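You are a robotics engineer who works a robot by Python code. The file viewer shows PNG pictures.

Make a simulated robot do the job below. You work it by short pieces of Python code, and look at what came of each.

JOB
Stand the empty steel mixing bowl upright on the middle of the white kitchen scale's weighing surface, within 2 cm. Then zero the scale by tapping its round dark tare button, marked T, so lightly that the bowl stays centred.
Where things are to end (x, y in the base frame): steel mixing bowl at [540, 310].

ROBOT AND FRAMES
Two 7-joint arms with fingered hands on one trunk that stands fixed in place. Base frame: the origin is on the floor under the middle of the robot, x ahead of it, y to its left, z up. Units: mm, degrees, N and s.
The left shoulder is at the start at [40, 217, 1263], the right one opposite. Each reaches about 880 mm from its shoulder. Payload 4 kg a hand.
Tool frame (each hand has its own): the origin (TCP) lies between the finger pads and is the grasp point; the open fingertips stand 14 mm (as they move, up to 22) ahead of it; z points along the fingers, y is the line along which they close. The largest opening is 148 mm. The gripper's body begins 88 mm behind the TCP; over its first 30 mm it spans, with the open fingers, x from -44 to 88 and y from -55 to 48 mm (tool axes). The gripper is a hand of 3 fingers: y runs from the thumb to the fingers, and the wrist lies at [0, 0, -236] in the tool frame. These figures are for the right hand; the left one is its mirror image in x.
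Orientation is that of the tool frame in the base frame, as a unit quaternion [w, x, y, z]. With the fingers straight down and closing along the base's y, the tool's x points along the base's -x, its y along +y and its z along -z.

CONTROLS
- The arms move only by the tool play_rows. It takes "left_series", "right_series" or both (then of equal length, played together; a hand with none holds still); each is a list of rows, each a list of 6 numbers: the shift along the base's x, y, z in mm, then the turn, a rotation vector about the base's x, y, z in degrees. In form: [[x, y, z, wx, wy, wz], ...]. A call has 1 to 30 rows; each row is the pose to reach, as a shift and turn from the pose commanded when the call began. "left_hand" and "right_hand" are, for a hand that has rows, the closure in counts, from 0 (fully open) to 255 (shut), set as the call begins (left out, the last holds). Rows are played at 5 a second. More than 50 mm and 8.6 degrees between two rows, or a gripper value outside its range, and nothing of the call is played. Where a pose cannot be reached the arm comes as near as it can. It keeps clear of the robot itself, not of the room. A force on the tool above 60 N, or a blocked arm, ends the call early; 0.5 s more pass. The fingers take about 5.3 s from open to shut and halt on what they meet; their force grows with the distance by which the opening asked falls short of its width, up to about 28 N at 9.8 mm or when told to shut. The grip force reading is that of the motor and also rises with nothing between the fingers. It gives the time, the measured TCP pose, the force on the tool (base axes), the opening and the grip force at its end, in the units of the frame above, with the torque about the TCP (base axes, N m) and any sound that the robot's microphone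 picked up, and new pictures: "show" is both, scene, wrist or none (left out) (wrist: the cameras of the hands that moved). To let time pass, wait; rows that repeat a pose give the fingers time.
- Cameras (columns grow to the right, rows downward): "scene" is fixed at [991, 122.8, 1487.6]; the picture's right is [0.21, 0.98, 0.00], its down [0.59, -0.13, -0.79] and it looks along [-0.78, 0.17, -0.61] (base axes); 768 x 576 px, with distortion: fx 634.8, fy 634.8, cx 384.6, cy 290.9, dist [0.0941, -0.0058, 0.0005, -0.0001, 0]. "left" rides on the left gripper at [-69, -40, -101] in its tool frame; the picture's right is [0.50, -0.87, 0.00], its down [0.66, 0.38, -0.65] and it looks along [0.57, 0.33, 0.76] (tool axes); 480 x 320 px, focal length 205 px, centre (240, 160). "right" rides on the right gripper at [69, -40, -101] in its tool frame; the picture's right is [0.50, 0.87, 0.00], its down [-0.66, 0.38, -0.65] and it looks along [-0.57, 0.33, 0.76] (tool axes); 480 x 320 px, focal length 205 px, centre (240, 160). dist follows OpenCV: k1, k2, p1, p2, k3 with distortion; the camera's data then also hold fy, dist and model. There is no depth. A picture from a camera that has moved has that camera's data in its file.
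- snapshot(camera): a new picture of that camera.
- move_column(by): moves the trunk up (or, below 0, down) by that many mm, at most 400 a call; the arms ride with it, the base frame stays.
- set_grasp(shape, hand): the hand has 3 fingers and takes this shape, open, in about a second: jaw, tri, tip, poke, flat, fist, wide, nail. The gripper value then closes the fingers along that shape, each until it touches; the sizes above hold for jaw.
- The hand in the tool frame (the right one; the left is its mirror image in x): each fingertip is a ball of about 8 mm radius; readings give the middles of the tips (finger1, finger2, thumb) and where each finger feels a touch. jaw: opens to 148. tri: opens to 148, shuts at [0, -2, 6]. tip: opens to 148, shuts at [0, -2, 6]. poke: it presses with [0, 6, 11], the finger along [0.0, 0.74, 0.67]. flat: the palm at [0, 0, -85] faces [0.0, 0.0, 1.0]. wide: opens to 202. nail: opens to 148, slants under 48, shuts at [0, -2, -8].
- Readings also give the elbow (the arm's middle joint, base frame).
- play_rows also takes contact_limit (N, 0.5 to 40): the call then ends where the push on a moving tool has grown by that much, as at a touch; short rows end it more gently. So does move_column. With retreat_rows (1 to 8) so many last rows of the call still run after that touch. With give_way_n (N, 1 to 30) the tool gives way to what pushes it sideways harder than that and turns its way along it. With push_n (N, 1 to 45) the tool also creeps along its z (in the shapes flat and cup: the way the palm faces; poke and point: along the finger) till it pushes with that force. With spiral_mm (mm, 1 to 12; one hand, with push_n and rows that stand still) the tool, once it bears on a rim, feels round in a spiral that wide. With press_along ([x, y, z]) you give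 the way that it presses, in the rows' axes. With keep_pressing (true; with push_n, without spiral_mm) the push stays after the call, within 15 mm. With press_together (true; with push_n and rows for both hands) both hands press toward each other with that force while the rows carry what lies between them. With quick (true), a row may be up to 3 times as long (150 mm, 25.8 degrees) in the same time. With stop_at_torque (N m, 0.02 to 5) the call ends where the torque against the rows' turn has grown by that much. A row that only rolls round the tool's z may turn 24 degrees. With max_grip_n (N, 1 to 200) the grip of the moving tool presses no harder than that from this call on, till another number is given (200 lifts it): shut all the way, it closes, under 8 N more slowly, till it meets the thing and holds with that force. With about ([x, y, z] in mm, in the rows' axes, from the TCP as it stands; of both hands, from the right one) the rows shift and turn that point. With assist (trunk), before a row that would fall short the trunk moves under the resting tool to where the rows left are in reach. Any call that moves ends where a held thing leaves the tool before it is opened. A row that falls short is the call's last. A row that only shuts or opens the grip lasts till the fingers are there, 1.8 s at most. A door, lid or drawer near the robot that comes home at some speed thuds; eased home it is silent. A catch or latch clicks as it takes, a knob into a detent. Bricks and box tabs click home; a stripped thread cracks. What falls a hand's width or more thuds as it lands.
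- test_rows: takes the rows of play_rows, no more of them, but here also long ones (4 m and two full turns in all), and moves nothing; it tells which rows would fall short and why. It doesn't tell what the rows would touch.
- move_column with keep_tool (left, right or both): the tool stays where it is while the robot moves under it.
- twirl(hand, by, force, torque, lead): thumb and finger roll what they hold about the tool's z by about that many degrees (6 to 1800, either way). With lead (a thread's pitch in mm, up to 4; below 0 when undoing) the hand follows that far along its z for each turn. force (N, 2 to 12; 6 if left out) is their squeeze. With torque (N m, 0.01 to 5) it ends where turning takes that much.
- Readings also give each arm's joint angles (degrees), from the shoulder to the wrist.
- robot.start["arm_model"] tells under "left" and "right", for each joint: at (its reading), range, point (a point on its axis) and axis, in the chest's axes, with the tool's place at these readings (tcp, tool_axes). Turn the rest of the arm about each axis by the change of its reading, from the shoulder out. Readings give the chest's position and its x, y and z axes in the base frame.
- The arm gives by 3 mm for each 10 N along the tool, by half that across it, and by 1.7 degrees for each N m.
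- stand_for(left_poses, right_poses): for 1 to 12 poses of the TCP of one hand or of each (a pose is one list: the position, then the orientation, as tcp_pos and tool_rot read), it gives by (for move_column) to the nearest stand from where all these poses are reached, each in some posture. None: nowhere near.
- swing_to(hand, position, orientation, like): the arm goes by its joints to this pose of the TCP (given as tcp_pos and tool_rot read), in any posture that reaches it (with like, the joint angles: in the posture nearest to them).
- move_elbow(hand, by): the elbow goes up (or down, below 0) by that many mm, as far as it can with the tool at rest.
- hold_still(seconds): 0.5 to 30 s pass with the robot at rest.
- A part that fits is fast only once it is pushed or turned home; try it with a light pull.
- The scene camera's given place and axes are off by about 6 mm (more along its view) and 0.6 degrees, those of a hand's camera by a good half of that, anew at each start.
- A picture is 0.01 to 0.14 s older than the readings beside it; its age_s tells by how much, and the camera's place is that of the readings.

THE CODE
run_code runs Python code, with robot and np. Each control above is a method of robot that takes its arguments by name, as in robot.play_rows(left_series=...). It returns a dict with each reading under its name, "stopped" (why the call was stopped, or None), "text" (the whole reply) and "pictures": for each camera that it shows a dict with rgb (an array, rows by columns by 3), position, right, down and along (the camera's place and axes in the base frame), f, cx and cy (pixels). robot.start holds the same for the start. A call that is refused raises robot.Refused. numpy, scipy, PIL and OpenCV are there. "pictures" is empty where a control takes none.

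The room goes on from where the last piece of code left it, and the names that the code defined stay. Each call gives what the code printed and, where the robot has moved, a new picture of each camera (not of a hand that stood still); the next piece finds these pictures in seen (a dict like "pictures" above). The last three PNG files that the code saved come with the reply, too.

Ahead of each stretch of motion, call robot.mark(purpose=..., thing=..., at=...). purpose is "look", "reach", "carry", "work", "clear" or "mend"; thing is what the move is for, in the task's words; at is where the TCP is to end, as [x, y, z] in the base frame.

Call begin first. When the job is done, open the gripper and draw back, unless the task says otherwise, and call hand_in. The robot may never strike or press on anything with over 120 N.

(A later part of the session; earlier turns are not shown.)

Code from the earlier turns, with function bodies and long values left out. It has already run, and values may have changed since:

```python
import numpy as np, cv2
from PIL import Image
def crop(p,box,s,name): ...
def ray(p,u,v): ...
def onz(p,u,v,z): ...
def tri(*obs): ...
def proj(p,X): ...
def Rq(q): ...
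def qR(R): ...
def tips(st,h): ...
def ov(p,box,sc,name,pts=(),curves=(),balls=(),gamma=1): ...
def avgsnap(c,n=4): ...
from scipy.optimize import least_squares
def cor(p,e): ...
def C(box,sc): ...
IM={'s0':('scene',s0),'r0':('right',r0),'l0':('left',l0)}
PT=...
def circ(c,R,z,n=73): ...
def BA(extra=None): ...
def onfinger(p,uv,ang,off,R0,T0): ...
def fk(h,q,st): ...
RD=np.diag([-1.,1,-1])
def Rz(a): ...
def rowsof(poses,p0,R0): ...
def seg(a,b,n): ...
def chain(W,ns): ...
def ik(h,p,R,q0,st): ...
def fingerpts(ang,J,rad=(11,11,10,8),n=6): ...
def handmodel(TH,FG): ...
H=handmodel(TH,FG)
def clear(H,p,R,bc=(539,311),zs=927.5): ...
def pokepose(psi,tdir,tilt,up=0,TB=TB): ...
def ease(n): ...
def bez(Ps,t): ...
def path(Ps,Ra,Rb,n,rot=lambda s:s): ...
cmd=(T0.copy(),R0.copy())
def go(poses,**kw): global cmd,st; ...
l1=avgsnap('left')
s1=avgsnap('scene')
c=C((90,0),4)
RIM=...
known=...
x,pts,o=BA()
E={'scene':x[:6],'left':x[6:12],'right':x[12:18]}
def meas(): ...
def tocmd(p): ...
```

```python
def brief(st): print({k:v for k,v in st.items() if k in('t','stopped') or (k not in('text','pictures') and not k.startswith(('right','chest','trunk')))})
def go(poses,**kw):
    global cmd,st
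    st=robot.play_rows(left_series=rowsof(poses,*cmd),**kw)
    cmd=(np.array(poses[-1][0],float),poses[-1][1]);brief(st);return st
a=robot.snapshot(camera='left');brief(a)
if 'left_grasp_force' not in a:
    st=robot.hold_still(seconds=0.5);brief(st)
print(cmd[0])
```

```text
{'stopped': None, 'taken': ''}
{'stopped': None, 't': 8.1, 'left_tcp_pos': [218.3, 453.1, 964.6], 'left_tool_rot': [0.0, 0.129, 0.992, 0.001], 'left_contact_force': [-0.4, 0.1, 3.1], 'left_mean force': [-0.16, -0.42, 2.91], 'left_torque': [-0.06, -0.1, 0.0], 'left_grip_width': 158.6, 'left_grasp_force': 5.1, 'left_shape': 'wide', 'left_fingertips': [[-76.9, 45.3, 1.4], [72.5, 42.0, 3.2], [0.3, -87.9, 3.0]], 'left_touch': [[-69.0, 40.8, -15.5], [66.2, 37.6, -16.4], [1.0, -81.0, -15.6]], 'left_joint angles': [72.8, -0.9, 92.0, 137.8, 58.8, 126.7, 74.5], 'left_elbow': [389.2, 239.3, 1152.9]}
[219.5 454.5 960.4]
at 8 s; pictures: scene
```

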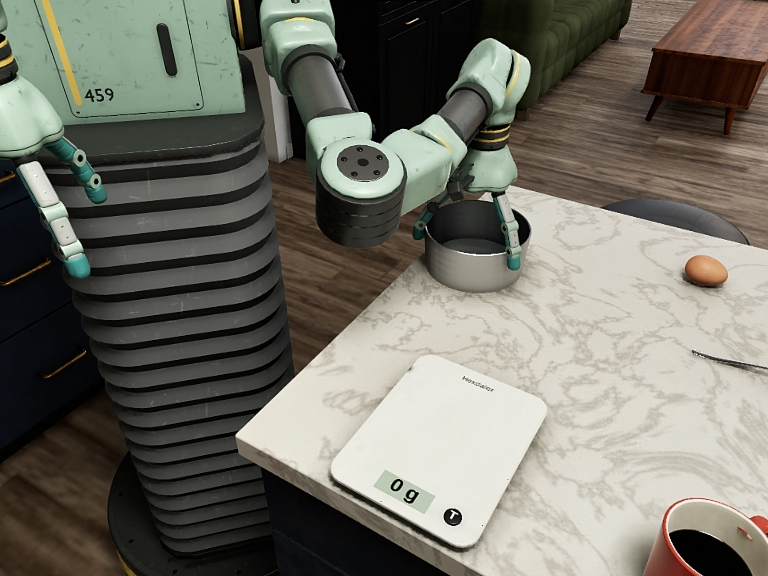

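```python
stg=st;lg=avgsnap('left',2)
robot.mark(purpose='carry',thing='steel mixing bowl',at=[539,311,984])
p=cmd[0].copy()
go([(p+[0,0,z],cmd[1]) for z in(2,6,11,17,22,25)])
```

```text
{'stopped': None, 't': 9.8, 'left_tcp_pos': [218.8, 454.5, 987.6], 'left_tool_rot': [0.0, 0.129, 0.992, 0.001], 'left_contact_force': [-0.6, -0.3, -1.7], 'left_torque': [0.0, 0.01, -0.02], 'left_grip_width': 155.8, 'left_grasp_force': 13.8, 'left_shape': 'wide', 'left_fingertips': [[-76.5, 42.6, 2.2], [71.3, 40.9, 4.1], [0.5, -86.5, 2.2]], 'left_touch': [[-69.0, 40.0, -15.1], [66.1, 37.2, -14.0], [0.6, -79.9, -15.0]], 'left_joint angles': [76.7, -0.1, 89.2, 138.7, 54.6, 125.2, 73.5], 'left_elbow': [396.9, 246.5, 1181.5], "left joints allow a turn about the tool's z of": [270.0, -120.0]}
at 10 s; pictures: scene, left
```

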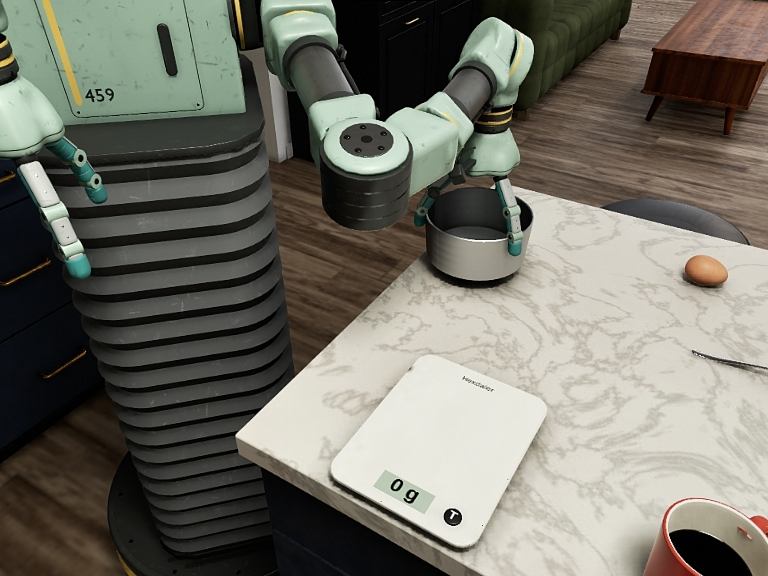

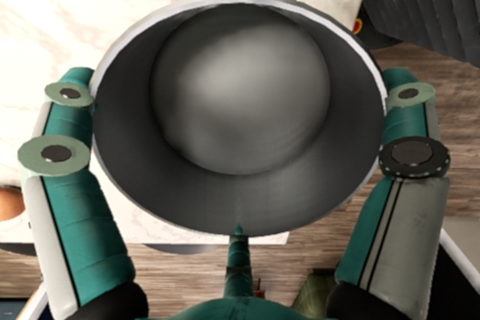

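```python
st2=st;l2=avgsnap('left',2)
def touchc(st):
    T=np.array(st['left_touch']);A=np.c_[2*T[:,:2],np.ones(3)];u=np.linalg.solve(A,(T[:,:2]**2).sum(1));return np.r_[u[:2],T[:,2].mean()]
off=touchc(st);print(off)
Rp=Rz(-55)@RD
tg=np.r_[np.array([539,311])-(Rp@off)[:2],999];e=tocmd(tg);print(tg,e)
ps=path([cmd[0],cmd[0]+[40,-18,50],e+[-30,13,45],e],cmd[1],Rp,15)
t=robot.test_rows(left_series=rowsof(ps,*cmd));print(t['text'])
if 'every row' in t['text']: go(ps)
```

```text
[ -2.27944323  -1.42063594 -14.7       ]
[538.85628191 313.68205388 999.        ] [539.55628191 313.68205388 996.8       ]
every row is in reach
left fingertips at the last pose, as now bent (base frame): [[617.0, 275.0, 997.0], [531.0, 394.0, 995.0], [467.0, 262.0, 997.0]]
{'stopped': None, 't': 13.6, 'left_tcp_pos': [538.5, 311.6, 997.5], 'left_tool_rot': [0.002, 0.461, 0.887, 0.0], 'left_contact_force': [-1.1, 0.3, -1.1], 'left_torque': [0.01, 0.01, -0.03], 'left_grip_width': 155.6, 'left_grasp_force': 14.4, 'left_shape': 'wide', 'left_fingertips': [[-76.5, 42.6, 2.2], [71.3, 40.9, 4.1], [0.5, -86.5, 2.2]], 'left_touch': [[-68.6, 40.1, -15.3], [65.8, 37.8, -14.5], [1.0, -81.1, -14.9]], 'left_joint angles': [67.7, -21.8, 58.2, 89.8, 55.1, 144.8, 99.8], 'left_elbow': [368.8, 102.1, 1146.2], "left joints allow a turn about the tool's z of": [270.0, -80.0]}
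at 14 s; pictures: scene, left
```

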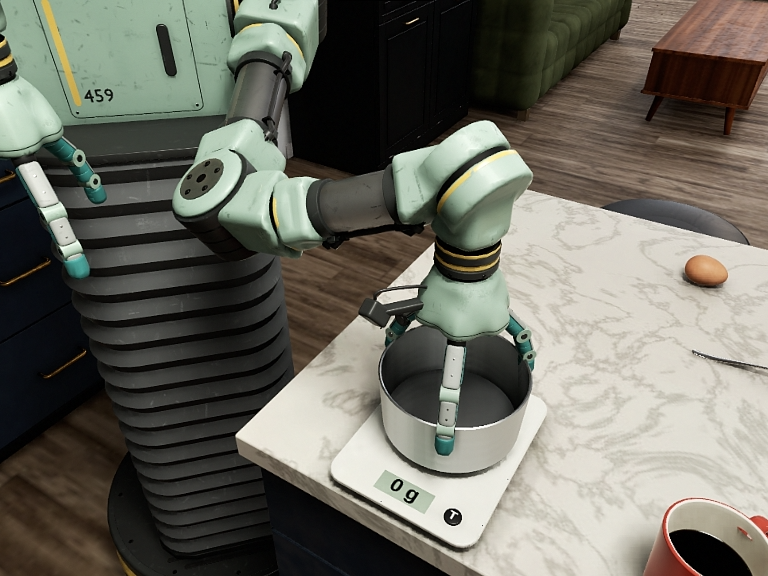

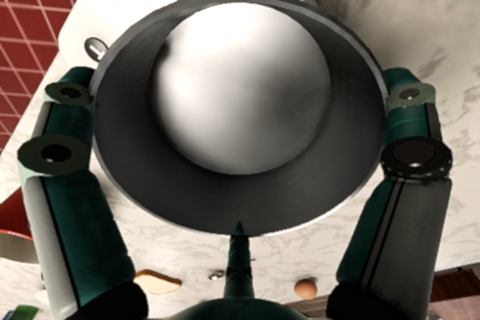

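```python
st3=st;l3=avgsnap('left');s3=avgsnap('scene');sc3=cor(s3,E['scene'])
pm,Rm=meas();bc=pm+Rm@touchc(st);print(bc)
ov(sc3,(320,310,560,560),4,'c1.png',curves=[circ(bc[:2],80,bc[2]-2),circ(bc[:2],76,bc[2]-72)],balls=tips(st,'left'))
ov(cor(l3,E['left']),(50,0,170,100),8,'c2.png',curves=[circ(pts['T'],10,x[19]+1)]);
```

```text
[ 537.77542007  308.58265364 1012.4031146 ]
at 14 s; pictures: c1.png, c2.png
```

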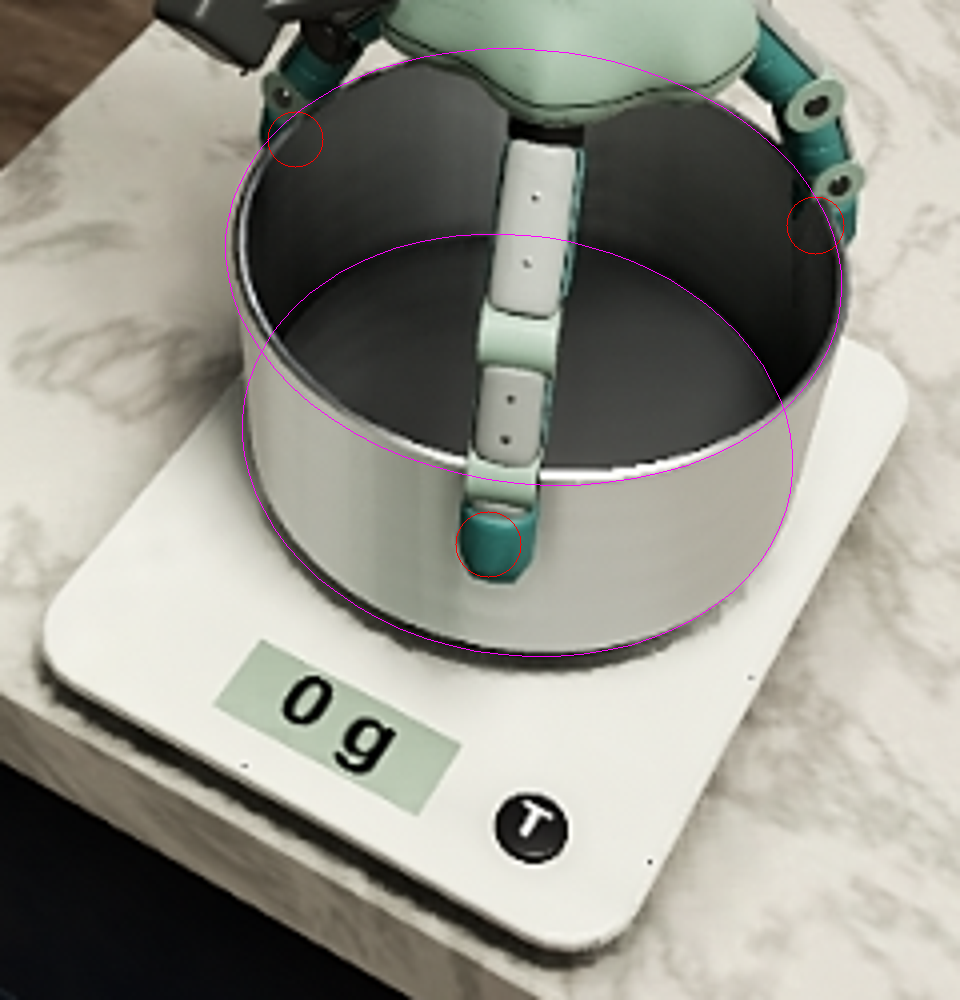

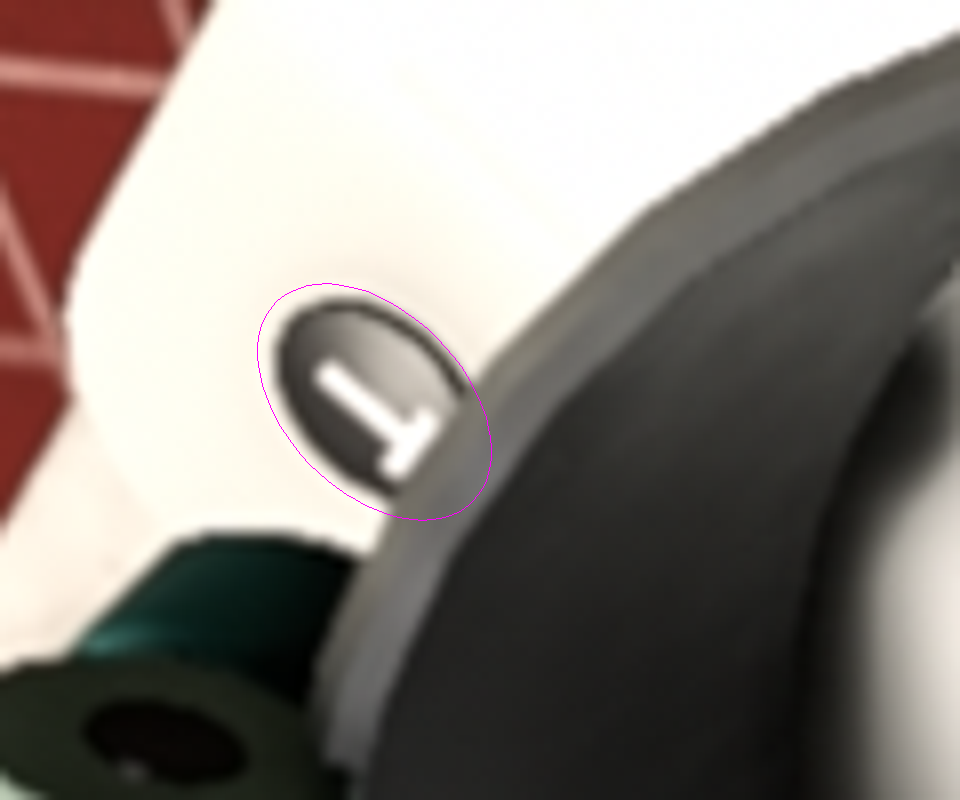

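```python
robot.mark(purpose='carry',thing='steel mixing bowl',at=[539,313,985])
p=cmd[0].copy();print(p)
go([(p+[a,a,-z],cmd[1]) for a,z in[(.5,3),(1,6.5),(1,9),(1,11),(1,13),(1,15),(1,17)]],contact_limit=2.5)
print(st['text'][:400])
```

```text
[539.55628191 313.68205388 996.8       ]
{'stopped': None, 't': 15.6, 'left_tcp_pos': [540.5, 314.5, 983.4], 'left_tool_rot': [0.001, 0.461, 0.887, 0.002], 'left_contact_force': [0.8, 0.3, -0.5], 'left_torque': [0.13, 0.01, 0.01], 'left_grip_width': 155.7, 'left_grasp_force': 13.9, 'left_shape': 'wide', 'left_fingertips': [[-75.2, 41.6, 2.0], [71.3, 39.4, 3.3], [0.0, -88.6, 2.3]], 'left_touch': [[-69.1, 40.6, -14.8], [65.0, 37.3, -14.9], [0.6, -81.6, -15.3]], 'left_joint angles': [65.3, -21.0, 56.7, 89.1, 58.1, 144.6, 101.3], 'left_elbow': [365.5, 105.5, 1134.5], "left joints allow a turn about the tool's z of": [280.0, -80.0]}
t: 15.6
left_tcp_pos: [540.5, 314.5, 983.4]
left_tool_rot: [0.001, 0.461, 0.887, 0.002]
left_contact_force: [0.8, 0.3, -0.5]
left_torque: [0.13, 0.01, 0.01]
left_grip_width: 155.7
left_grasp_force: 13.9
left_shape: wide
left_fingertips: [[-75.2, 41.6, 2.0], [71.3, 39.4, 3.3], [0.0, -88.6, 2.3]]
left_touch: [[-69.1, 40.6, -14.8], [65.0, 37.3, -14.9], [0.6, -81.6, -15.3]]
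left_joint angles: [65.3, -
at 16 s; pictures: scene, left
```

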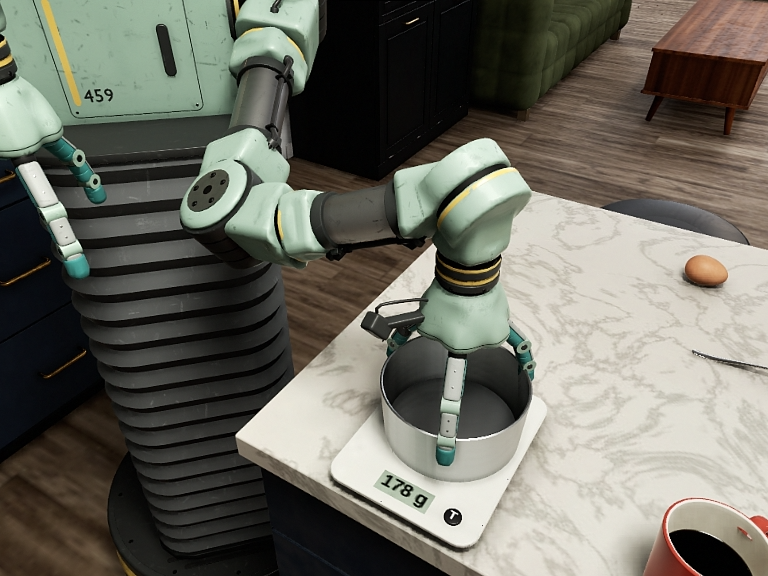

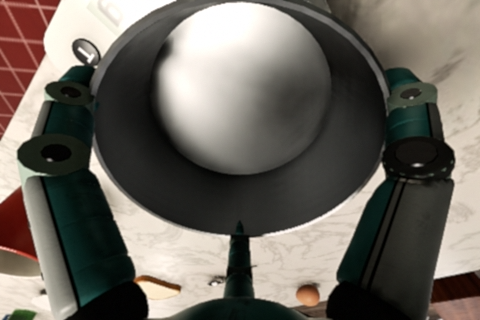

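```python
st4=st;l4=avgsnap('left')
TB=np.r_[pts['T'],927.5]
PK=(-53,-70,12)
pp,Rk=pokepose(*PK,up=100,TB=TB);print(pp,clear(H,*pokepose(*PK,TB=TB)))
robot.mark(purpose='clear',thing='steel mixing bowl',at=[float(a) for a in pp.round()])
ps=path([cmd[0],cmd[0]+[0,0,55],cmd[0]+[10,-3,62],pp],cmd[1],Rk,9,rot=lambda s:max(0,(s-.3)/.7))
WD=[(35,-88),(77,-59),(96,-33),(109.5,-12)];HW=handmodel(WD,WD)
def wallclear(H,p,R,bc=(539.5,311),zs=926.5,hh=72):
    X=p+H[:,:3]@R.T;rr=np.linalg.norm(X[:,:2]-bc,axis=1);h=X[:,2]-zs
    return (np.hypot(rr-(74.5+4*np.clip(h/hh,0,1)),np.maximum(0,h-hh))-H[:,3]-1.5).min()
print([round(wallclear(HW,p+[0,0,2],R)) for p,R in ps])
t=robot.test_rows(left_series=rowsof(ps+[pokepose(*PK,up=u,TB=TB) for u in(60,20,-6)],*cmd));print(t['text'])
go([cmd],left_hand=0)
if st['left_grip_width']>190 and 'every row' in t['text']: go(ps)
```

```text
[ 650.11296936  276.72743183 1040.97762656] (np.float64(16.916752973202023), np.float64(12.030085628205597))
[13, 22, 33, 42, 43, 43, 44, 46, 47]
every row is in reach
left fingertips at the last pose, as now bent (base frame): [[728.0, 242.0, 923.0], [639.0, 355.0, 950.0], [579.0, 223.0, 930.0]]
{'stopped': None, 't': 17.2, 'left_tcp_pos': [541.8, 313.3, 982.2], 'left_tool_rot': [0.002, 0.461, 0.887, 0.0], 'left_contact_force': [0.4, -0.3, 0.2], 'left_mean force': [0.08, -0.17, 0.42], 'left_torque': [-0.01, 0.0, 0.01], 'left_grip_width': 200.6, 'left_grasp_force': 0.1, 'left_shape': 'wide', 'left_fingertips': [[-95.8, 54.7, -12.4], [94.0, 54.9, -9.8], [0.2, -109.6, -14.5]], 'left_joint angles': [65.1, -20.8, 56.7, 88.9, 58.3, 144.7, 101.4], 'left_elbow': [364.7, 109.8, 1130.1], "left joints allow a turn about the tool's z of": [280.0, -80.0]}
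{'stopped': None, 't': 20.3, 'left_tcp_pos': [649.1, 274.7, 1042.9], 'left_tool_rot': [-0.077, 0.443, 0.89, 0.071], 'left_contact_force': [-0.3, -0.4, 0.3], 'left_torque': [0.01, 0.0, 0.02], 'left_grip_width': 200.7, 'left_grasp_force': 0.0, 'left_shape': 'wide', 'left_fingertips': [[-95.8, 54.7, -12.4], [92.8, 53.6, -11.5], [0.2, -109.6, -14.5]], 'left_joint angles': [75.7, -9.5, 33.5, 43.8, 71.0, 145.9, 137.8], 'left_elbow': [398.0, 172.0, 1197.4], "left joints allow a turn about the tool's z of": [330.0, -30.0]}
at 20 s; pictures: scene, left
```

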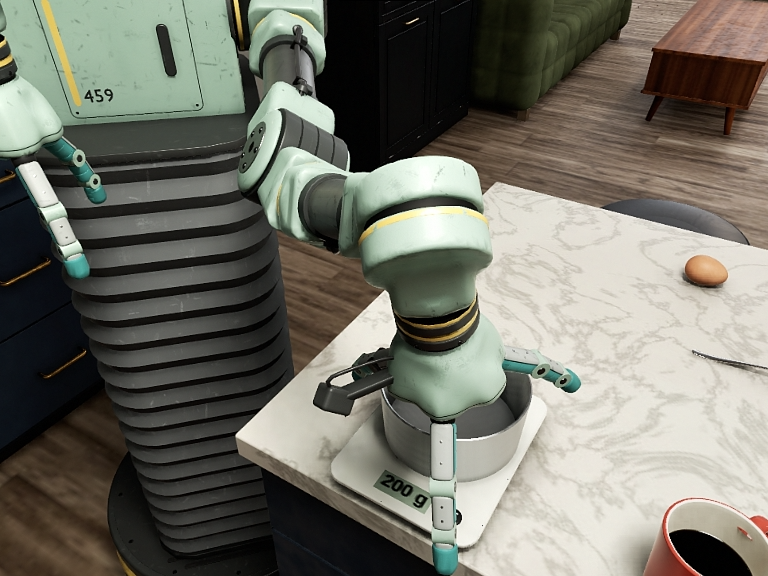

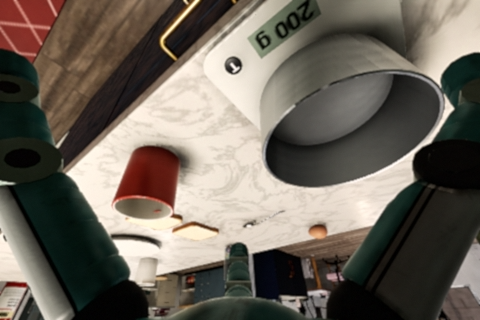

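```python
st5=st;l5=avgsnap('left');s5=avgsnap('scene')
ov(cor(l5,E['left']),(190,0,460,200),4,'c1.png',curves=[circ(pts['T'],9,x[19]+1),circ([539.5,311],80,997)])
ov(cor(l5,E['left']),(210,0,330,90),9,'c2.png')
robot.mark(purpose='reach',thing='tare button',at=[650,277,941])
st=robot.set_grasp(shape='poke',hand='left');brief(st)
```

```text
{'stopped': None, 't': 21.9, 'left_tcp_pos': [649.0, 275.0, 1043.0], 'left_tool_rot': [-0.077, 0.442, 0.891, 0.072], 'left_contact_force': [0.5, 0.5, -0.3], 'left_torque': [0.01, -0.02, 0.0], 'left_grip_width': 0.1, 'left_grasp_force': 0.0, 'left_shape': 'poke', 'left_fingertips': [[-13.8, 7.9, -29.7], [16.5, 9.0, -30.7], [0.2, 2.1, 6.0]], 'left_joint angles': [75.8, -9.4, 33.5, 43.8, 70.9, 145.9, 137.7], 'left_elbow': [398.0, 172.0, 1197.4]}
at 22 s; pictures: scene, left, c1.png, c2.png
```

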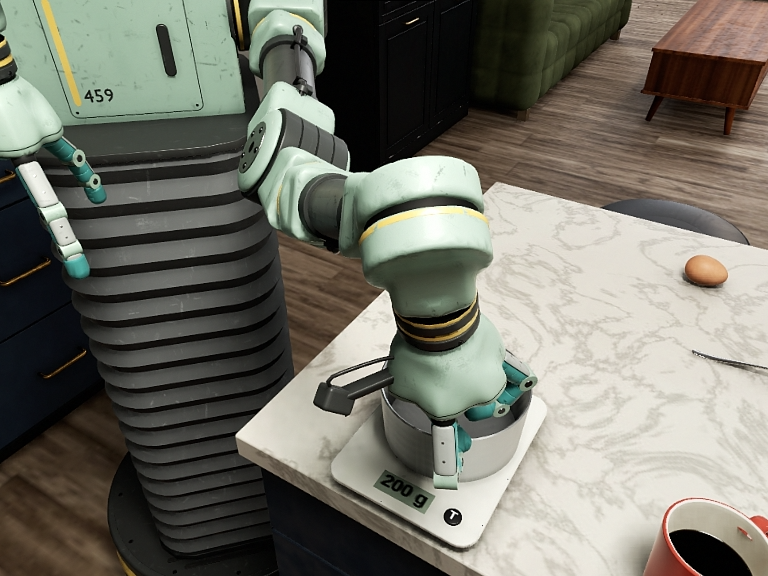

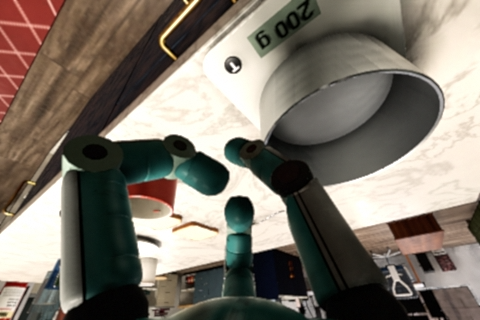

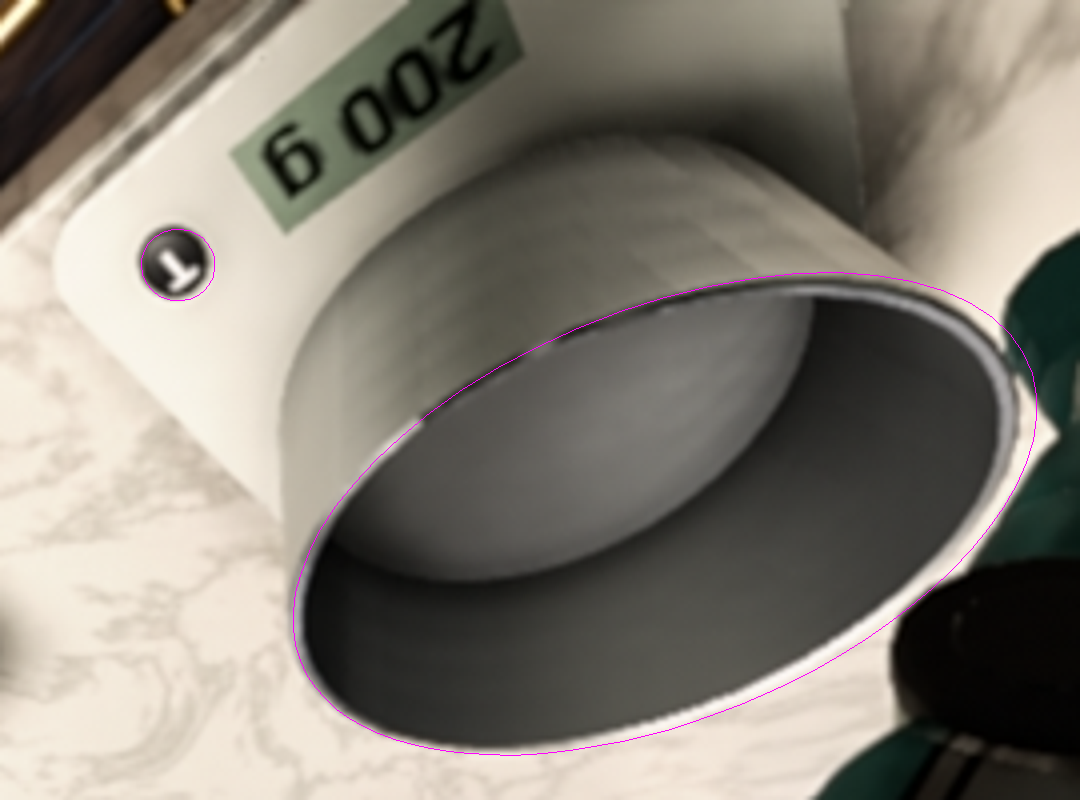

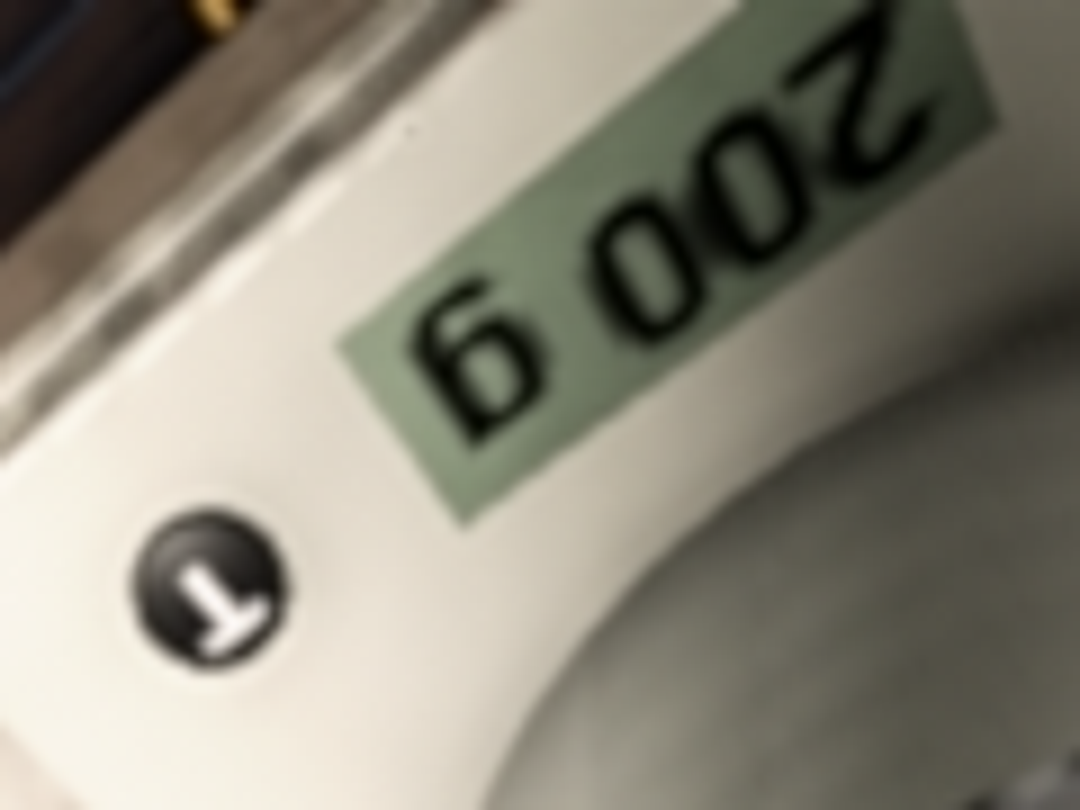

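```python
l6=avgsnap('left');pm,Rm=meas()
IM['l5']=('left',l5);IM['l3']=('left',l3);c=C((210,0),9)
PT['T'][1].extend([('l5',c(211,590)),('l3',C((50,0),8)(377,402))]);PT['d1'][1].append(('l5',c(1003,124)));PT['d2'][1].append(('l5',c(463,533)));PT['d3'][1].append(('l5',c(332,345)))
x,pts,o=BA();E={'scene':x[:6],'left':x[6:12],'right':x[12:18]}
l6c=cor(l6,E['left'])
print([onfinger(l6c,uv,np.radians(150),9,Rm,pm) for uv in[(95,152),(179,143)]],[onfinger(l6c,uv,np.radians(-90),9,Rm,pm) for uv in[(291,172),(251,148)]])
c=C((190,0),4);l5c=cor(l5,E['left'])
rim5=[c(*a) for a in[(292,620),(330,520),(420,418),(550,340),(700,288),(820,279),(940,303),(1003,350),(1019,410),(985,510),(860,620),(700,705),(520,752),(400,742),(320,698)]]
f=lambda v:[np.linalg.norm(onz(l5c,*uv,v[2])[:2]-v[:2])-79.9 for uv in rim5]
o2=least_squares(f,[540,310,997]);print(o2.x,o2.fun.round(1))
H=handmodel([(35,-88),(33,-38),(16,-9.5),(-2,6)],[(35,-88),(69,-50),(41,-30),(18,-30)])
TB=np.r_[pts['T'],x[19]+1]
for PKk in[(-53,-70,12),(-50,-60,10),(-48,-50,8)]:
    print(PKk,[np.round(clear(H,*pokepose(*PKk,up=u,TB=TB),bc=o2.x[:2],zs=x[19])).tolist() for u in(60,40,20,10,0,-3)])
crop(l6,(0,0,480,320),3,'c1.png')
```

```text
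cost 35.591913233511285 89
cams [[11.44  2.47  3.9   0.15  0.28  0.45]
 [ 1.31 -2.92  0.1  -0.05 -0.07 -0.27]
 [ 1.39 -0.16  2.15  0.12  0.04  0.08]]
zc zs bx by zr R [907.3 926.2 217.5 452.7 976.7  80. ] [1.4 1.2 1.  0.9 1.  0.3]
{'A': [480.6, 73.5], 'B': [-35.5, 586.6], 'sp': [166.2, 689.3], 'lp': [214.9, 616.4], 'bl': [79.5, 604.3], 'T': [649.8, 278.2], 'logo': [485.3, 363.8], 'chip': [442.3, 289.7], 'd1': [581.7, 226.7], 'd2': [623.6, 269.0], 'd3': [640.7, 252.6], 'd4': [597.8, 210.1]}
[(np.float64(61.1), np.float64(-45.6)), (np.float64(36.8), np.float64(-23.7))] [(np.float64(29.9), np.float64(-38.9)), (np.float64(12.5), np.float64(-11.4))]
[539.04258303 314.34452036 993.49966445] [-0.9 -2.2 -0.7 -0.5  0.3  0.   0.5  1.3  1.3  1.5 -3.1 -3.4  2.2  2.2
  1.1]
(-53, -70, 12) [[24.0, 73.0], [19.0, 53.0], [18.0, 33.0], [18.0, 23.0], [17.0, 13.0], [17.0, 10.0]]
(-50, -60, 10) [[25.0, 73.0], [20.0, 53.0], [17.0, 33.0], [16.0, 23.0], [15.0, 13.0], [15.0, 10.0]]
(-48, -50, 8) [[25.0, 74.0], [21.0, 54.0], [15.0, 34.0], [14.0, 24.0], [14.0, 14.0], [14.0, 11.0]]
at 22 s; pictures: c1.png
```

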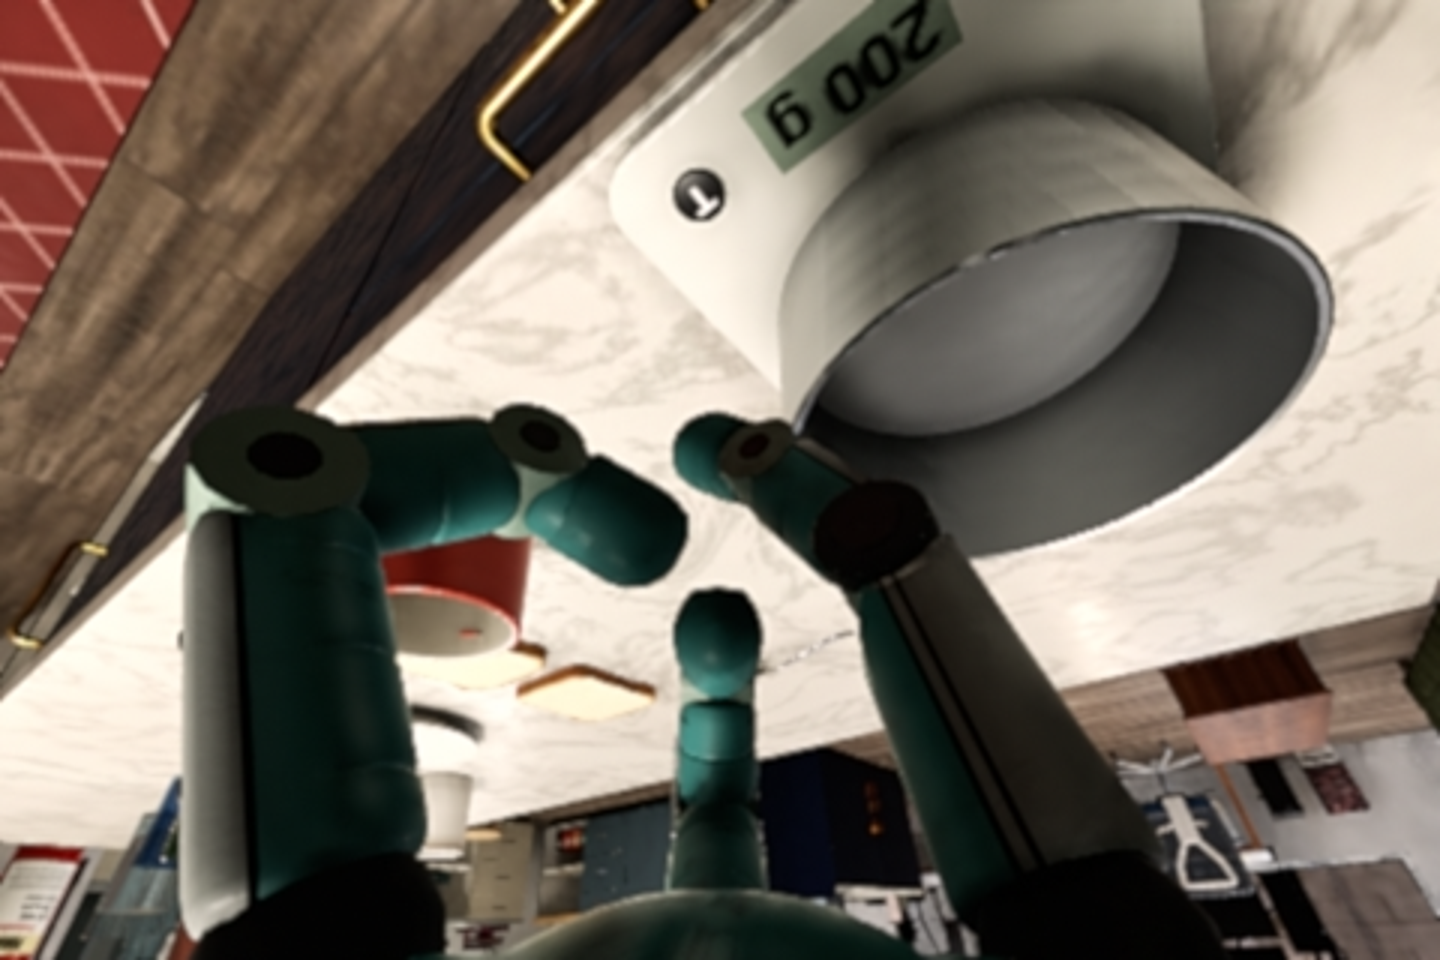

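```python
tip=tips(st,'left')[2];print(tip)
d=TB+[0,0,8+10]-tip;print(d)
ps=path([cmd[0],cmd[0]+d],cmd[1],cmd[1],6)
t=robot.test_rows(left_series=rowsof(ps+[(ps[-1][0]-[0,0,16],cmd[1])],*cmd));print(t['text'])
robot.mark(purpose='reach',thing='tare button',at=[float(a) for a in (meas()[0]+d).round()])
if 'every row' in t['text']: go(ps)
print(tips(st,'left')[2])
l7=avgsnap('left');ov(cor(l7,E['left']),(170,80,330,220),6,'c1.png',curves=[circ(TB[:2],9,TB[2])],balls=tips(st,'left')[2:],pts=[np.r_[tips(st,'left')[2][:2],TB[2]]]);
```

```text
[ 650.11598728  277.5910658  1037.29991663]
[ -0.32340203   0.5763537  -92.07512357]
every row is in reach
left fingertips at the last pose, as now bent (base frame): [[666.0, 264.0, 961.0], [649.0, 288.0, 968.0], [650.0, 278.0, 929.0]]
{'stopped': None, 't': 23.7, 'left_tcp_pos': [648.5, 274.7, 950.3], 'left_tool_rot': [-0.076, 0.443, 0.89, 0.071], 'left_contact_force': [-0.1, -0.2, -0.3], 'left_torque': [0.0, 0.0, -0.05], 'left_grip_width': 0.1, 'left_grasp_force': 0.1, 'left_shape': 'poke', 'left_fingertips': [[-17.0, 8.7, -31.3], [17.0, 10.0, -31.8], [0.5, -0.6, 6.9]], 'left_joint angles': [68.3, -8.5, 33.1, 40.3, 87.1, 128.9, 154.2], 'left_elbow': [391.0, 179.5, 1152.4], "left joints allow a turn about the tool's z of": [330.0, -10.0]}
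[647.22239668 276.0687043  943.61311894]
at 24 s; pictures: scene, left, c1.png
```

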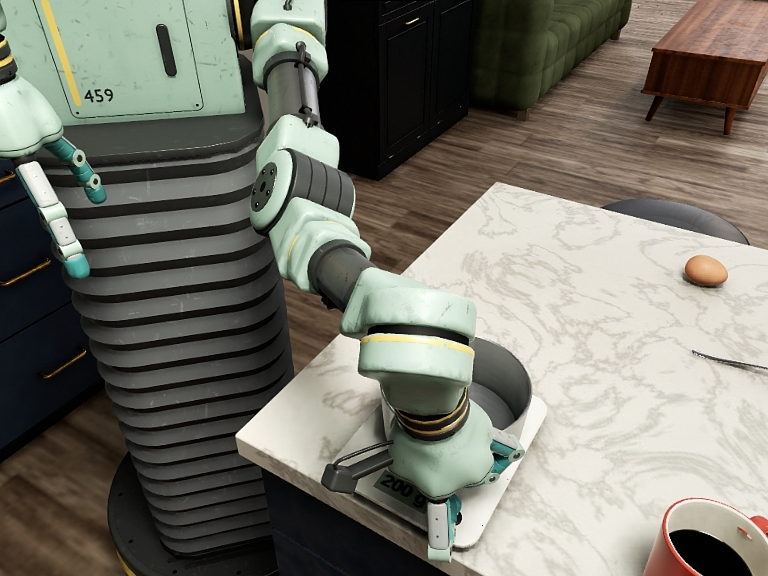

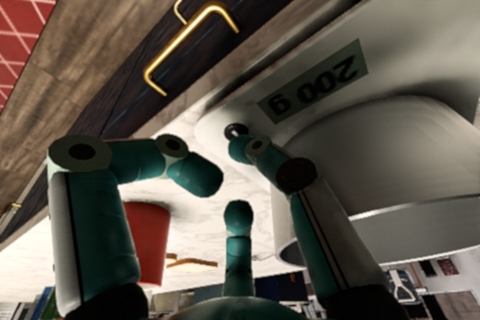

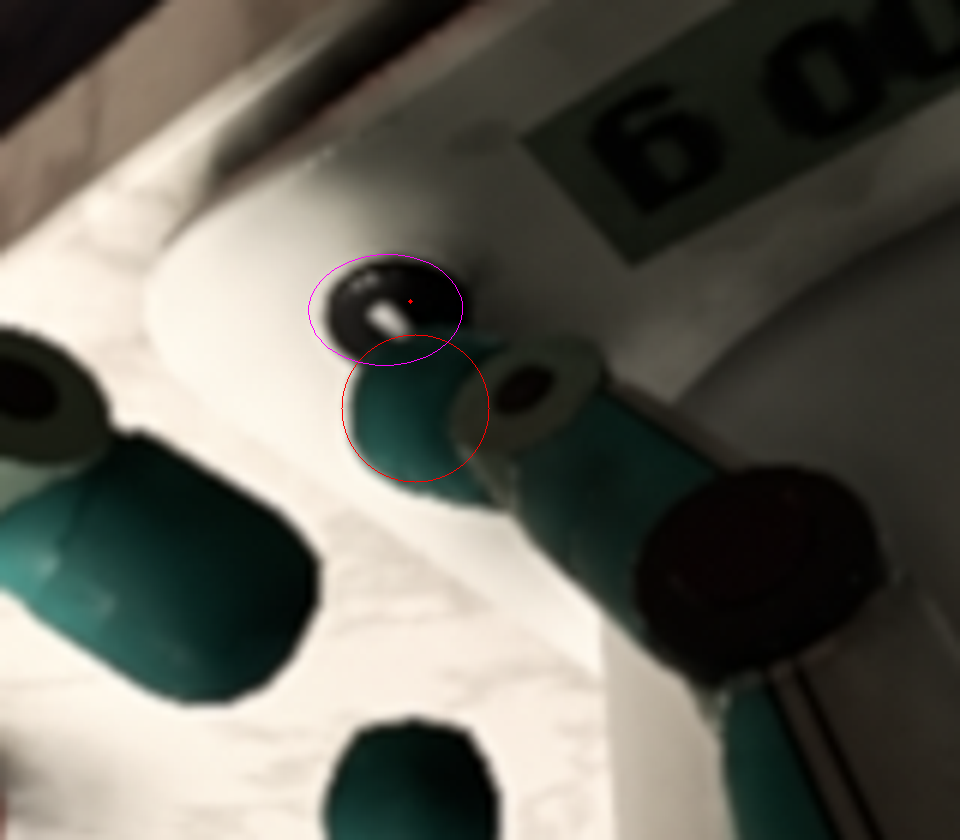

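```python
robot.mark(purpose='work',thing='tare button',at=[650,276,941])
p=cmd[0].copy();dx=np.array([1.7,1.5,0])
zs_=[(.6,-3),(1,-5.5),(1,-7.2),(1,-8.5),(1,-9.7),(1,-10.9),(1,-12.1),(1,-13.3),(1,-14.5),(1,-15.7),(1,-16.9),(1,-11),(1,0),(1,10)]
go([(p+a*dx+[0,0,z],cmd[1]) for a,z in zs_],contact_limit=3,retreat_rows=3)
print(st['text'])
```

```text
{'stopped': None, 't': 26.6, 'left_tcp_pos': [649.3, 278.2, 969.2], 'left_tool_rot': [-0.076, 0.443, 0.89, 0.071], 'left_contact_force': [0.4, -0.5, 0.9], 'left_torque': [-0.01, 0.02, -0.01], 'left_grip_width': 0.1, 'left_grasp_force': 0.0, 'left_shape': 'poke', 'left_fingertips': [[-17.0, 8.7, -31.3], [17.0, 10.0, -31.8], [0.5, -0.6, 6.9]], 'left_joint angles': [69.9, -8.4, 33.1, 40.7, 84.7, 131.7, 151.6], 'left_elbow': [390.2, 181.9, 1160.6], "left joints allow a turn about the tool's z of": [330.0, -20.0], 'a touch in row 6; it went on from row 12': '', 'heard': 'click'}
t: 26.6
left_tcp_pos: [649.3, 278.2, 969.2]
left_tool_rot: [-0.076, 0.443, 0.89, 0.071]
left_contact_force: [0.4, -0.5, 0.9]
left_torque: [-0.01, 0.02, -0.01]
left_grip_width: 0.1
left_grasp_force: 0.0
left_shape: poke
left_fingertips: [[-17.0, 8.7, -31.3], [17.0, 10.0, -31.8], [0.5, -0.6, 6.9]]
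left_joint angles: [69.9, -8.4, 33.1, 40.7, 84.7, 131.7, 151.6]
left_elbow: [390.2, 181.9, 1160.6]
right_tcp_pos: [377.8, -77.0, 1142.0]
right_tool_rot: [-0.002, -0.001, 1.0, 0.0]
right_contact_force: [-0.7, -0.8, 0.1]
right_torque: [-0.01, 0.04, -0.02]
right_grip_width: 148.0
right_grasp_force: 0.0
right_shape: jaw
right_fingertips: [[71.3, 40.9, 6.6], [-71.6, 40.9, 6.3], [-0.1, -81.9, 6.6]]
right_joint angles: [101.8, 26.4, -80.6, 120.6, -114.2, 119.8, 145.2]
right_elbow: [373.2, -355.1, 1337.4]
left joints allow a turn about the tool's z of: [330.0, -20.0]
a touch in row 6; it went on from row 12
trunk travel left (down, up): [-433.0, 72.0]
chest position: [6.8, -0.6, 1261.9]
chest axes: [[1.0, 0.0, -0.0051], [0.0, 1.0, 0.0002], [0.0051, -0.0002, 1.0]]
heard: click
at 27 s; pictures: scene, left
```

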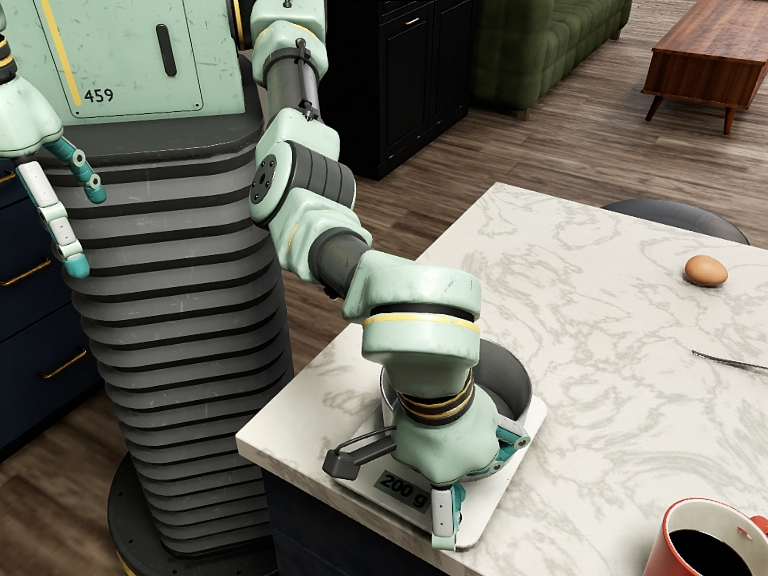

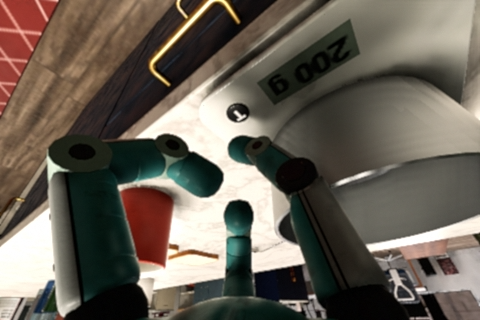

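```python
st=robot.hold_still(seconds=1.0);brief(st)
a=robot.snapshot(camera='left')['pictures']['left']
Image.fromarray(a['rgb'][::-1,::-1]).resize((960,640),Image.BICUBIC).save('c1.png')
```

```text
{'stopped': None, 't': 27.6, 'left_tcp_pos': [649.5, 278.1, 969.2], 'left_tool_rot': [-0.076, 0.443, 0.89, 0.072], 'left_contact_force': [0.0, 0.0, 0.0], 'left_mean force': [0.01, 0.01, -0.02], 'left_torque': [0.02, 0.0, 0.02], 'left_grip_width': 0.1, 'left_grasp_force': 0.1, 'left_shape': 'poke', 'left_fingertips': [[-17.0, 8.7, -31.3], [17.0, 10.0, -31.8], [0.5, -0.6, 6.9]], 'left_joint angles': [70.0, -8.4, 33.1, 40.6, 84.7, 131.8, 151.6], 'left_elbow': [390.2, 181.9, 1160.6]}
at 28 s; pictures: scene, c1.png
```

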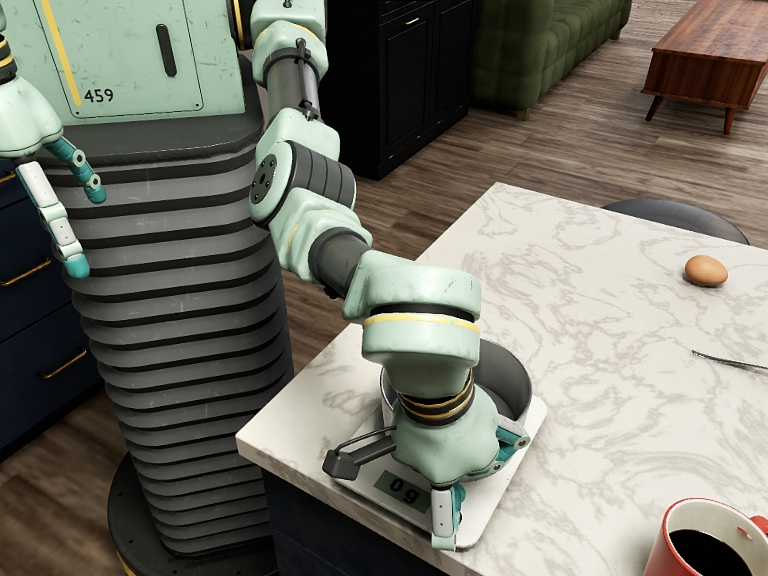

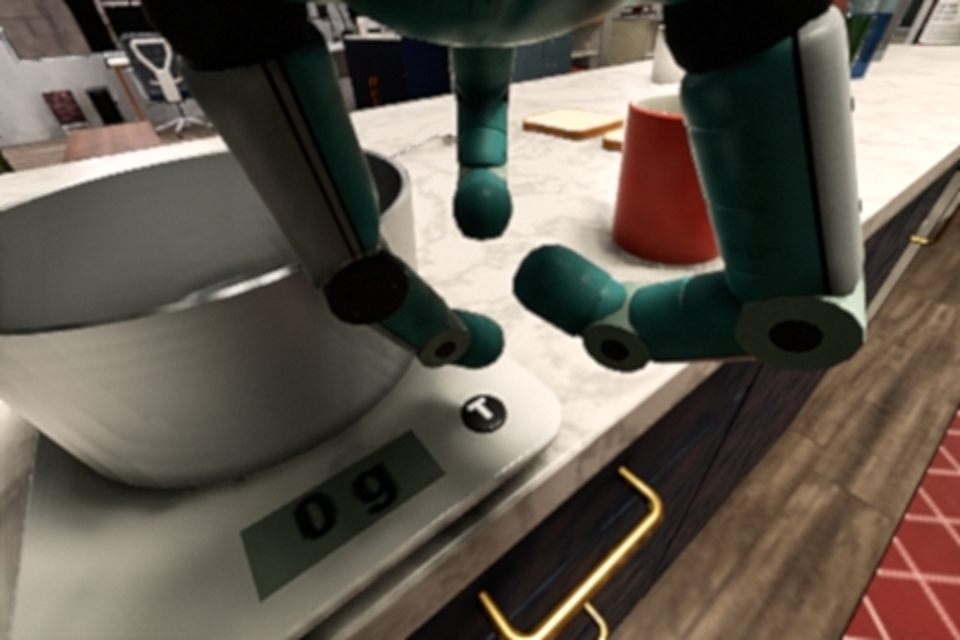

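```python
cmd=(meas()[0],cmd[1]);e=np.array([480,350,1135.])
ps=path([cmd[0],cmd[0]+[0,0,100],cmd[0]+[-20,8,150],e],cmd[1],Rz(-53)@RD,10,rot=lambda s:max(0,(s-.2)/.8))
cl_=[round(clear(H,p,R,bc=(539.5,312))[0]) for p,R in ps];print(cl_)
t=robot.test_rows(left_series=rowsof(ps,*cmd));print(t['text'])
robot.mark(purpose='clear',thing='tare button',at=[480,350,1135])
if 'every row' in t['text'] and min(cl_)>12:
    go(ps);st=robot.set_grasp(shape='jaw',hand='left');brief(st)
s9=avgsnap('scene');s9c=cor(s9,E['scene'])
ov(s9c,(320,320,560,560),4,'c1.png',curves=[circ([540,310],80,x[19]+x[22]-x[18]),circ(TB[:2],9,TB[2])]);
```

```text
[16, 19, 35, 60, 88, 107, 117, 122, 125, 126]
every row is in reach
left fingertips at the last pose, as now bent (base frame): [[498.0, 341.0, 1168.0], [479.0, 368.0, 1168.0], [481.0, 349.0, 1130.0]]
{'stopped': None, 't': 30.8, 'left_tcp_pos': [481.7, 350.0, 1135.7], 'left_tool_rot': [0.0, 0.448, 0.894, 0.001], 'left_contact_force': [0.7, -0.3, 0.3], 'left_torque': [0.02, -0.01, 0.0], 'left_grip_width': 0.1, 'left_grasp_force': 0.0, 'left_shape': 'poke', 'left_fingertips': [[-17.0, 8.7, -31.3], [17.0, 10.0, -31.8], [0.5, -0.6, 6.9]], 'left_joint angles': [90.5, -22.5, 69.9, 99.0, 31.1, 141.8, 84.4], 'left_elbow': [389.7, 102.6, 1279.2], "left joints allow a turn about the tool's z of": [260.0, -100.0]}
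{'stopped': None, 't': 31.7, 'left_tcp_pos': [481.7, 350.1, 1135.6], 'left_tool_rot': [0.0, 0.448, 0.894, 0.001], 'left_contact_force': [0.3, -0.4, 0.3], 'left_torque': [0.02, 0.0, 0.0], 'left_grip_width': 145.6, 'left_grasp_force': 0.0, 'left_shape': 'jaw', 'left_fingertips': [[-67.4, 39.5, 7.0], [67.8, 38.5, 6.9], [-0.1, -79.2, 7.1]], 'left_joint angles': [90.5, -22.5, 69.9, 99.0, 31.1, 141.8, 84.4], 'left_elbow': [389.7, 102.6, 1279.2]}
at 32 s; pictures: scene, left, c1.png
```

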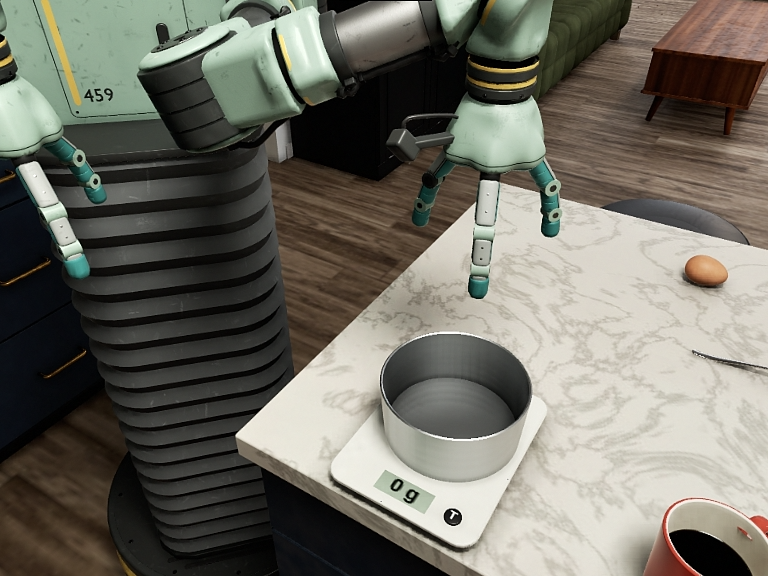

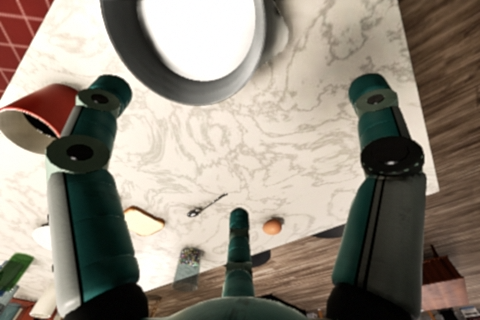

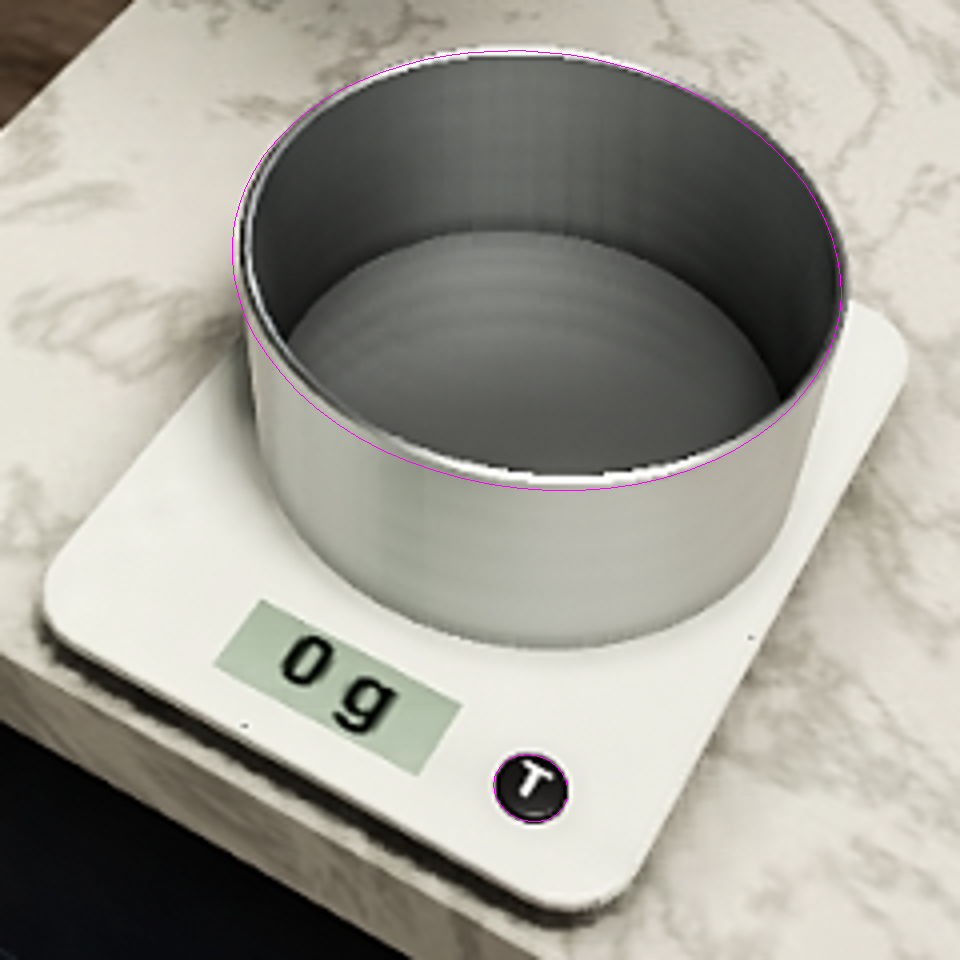

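Request:
hand_in()

```text
Handed in.
```

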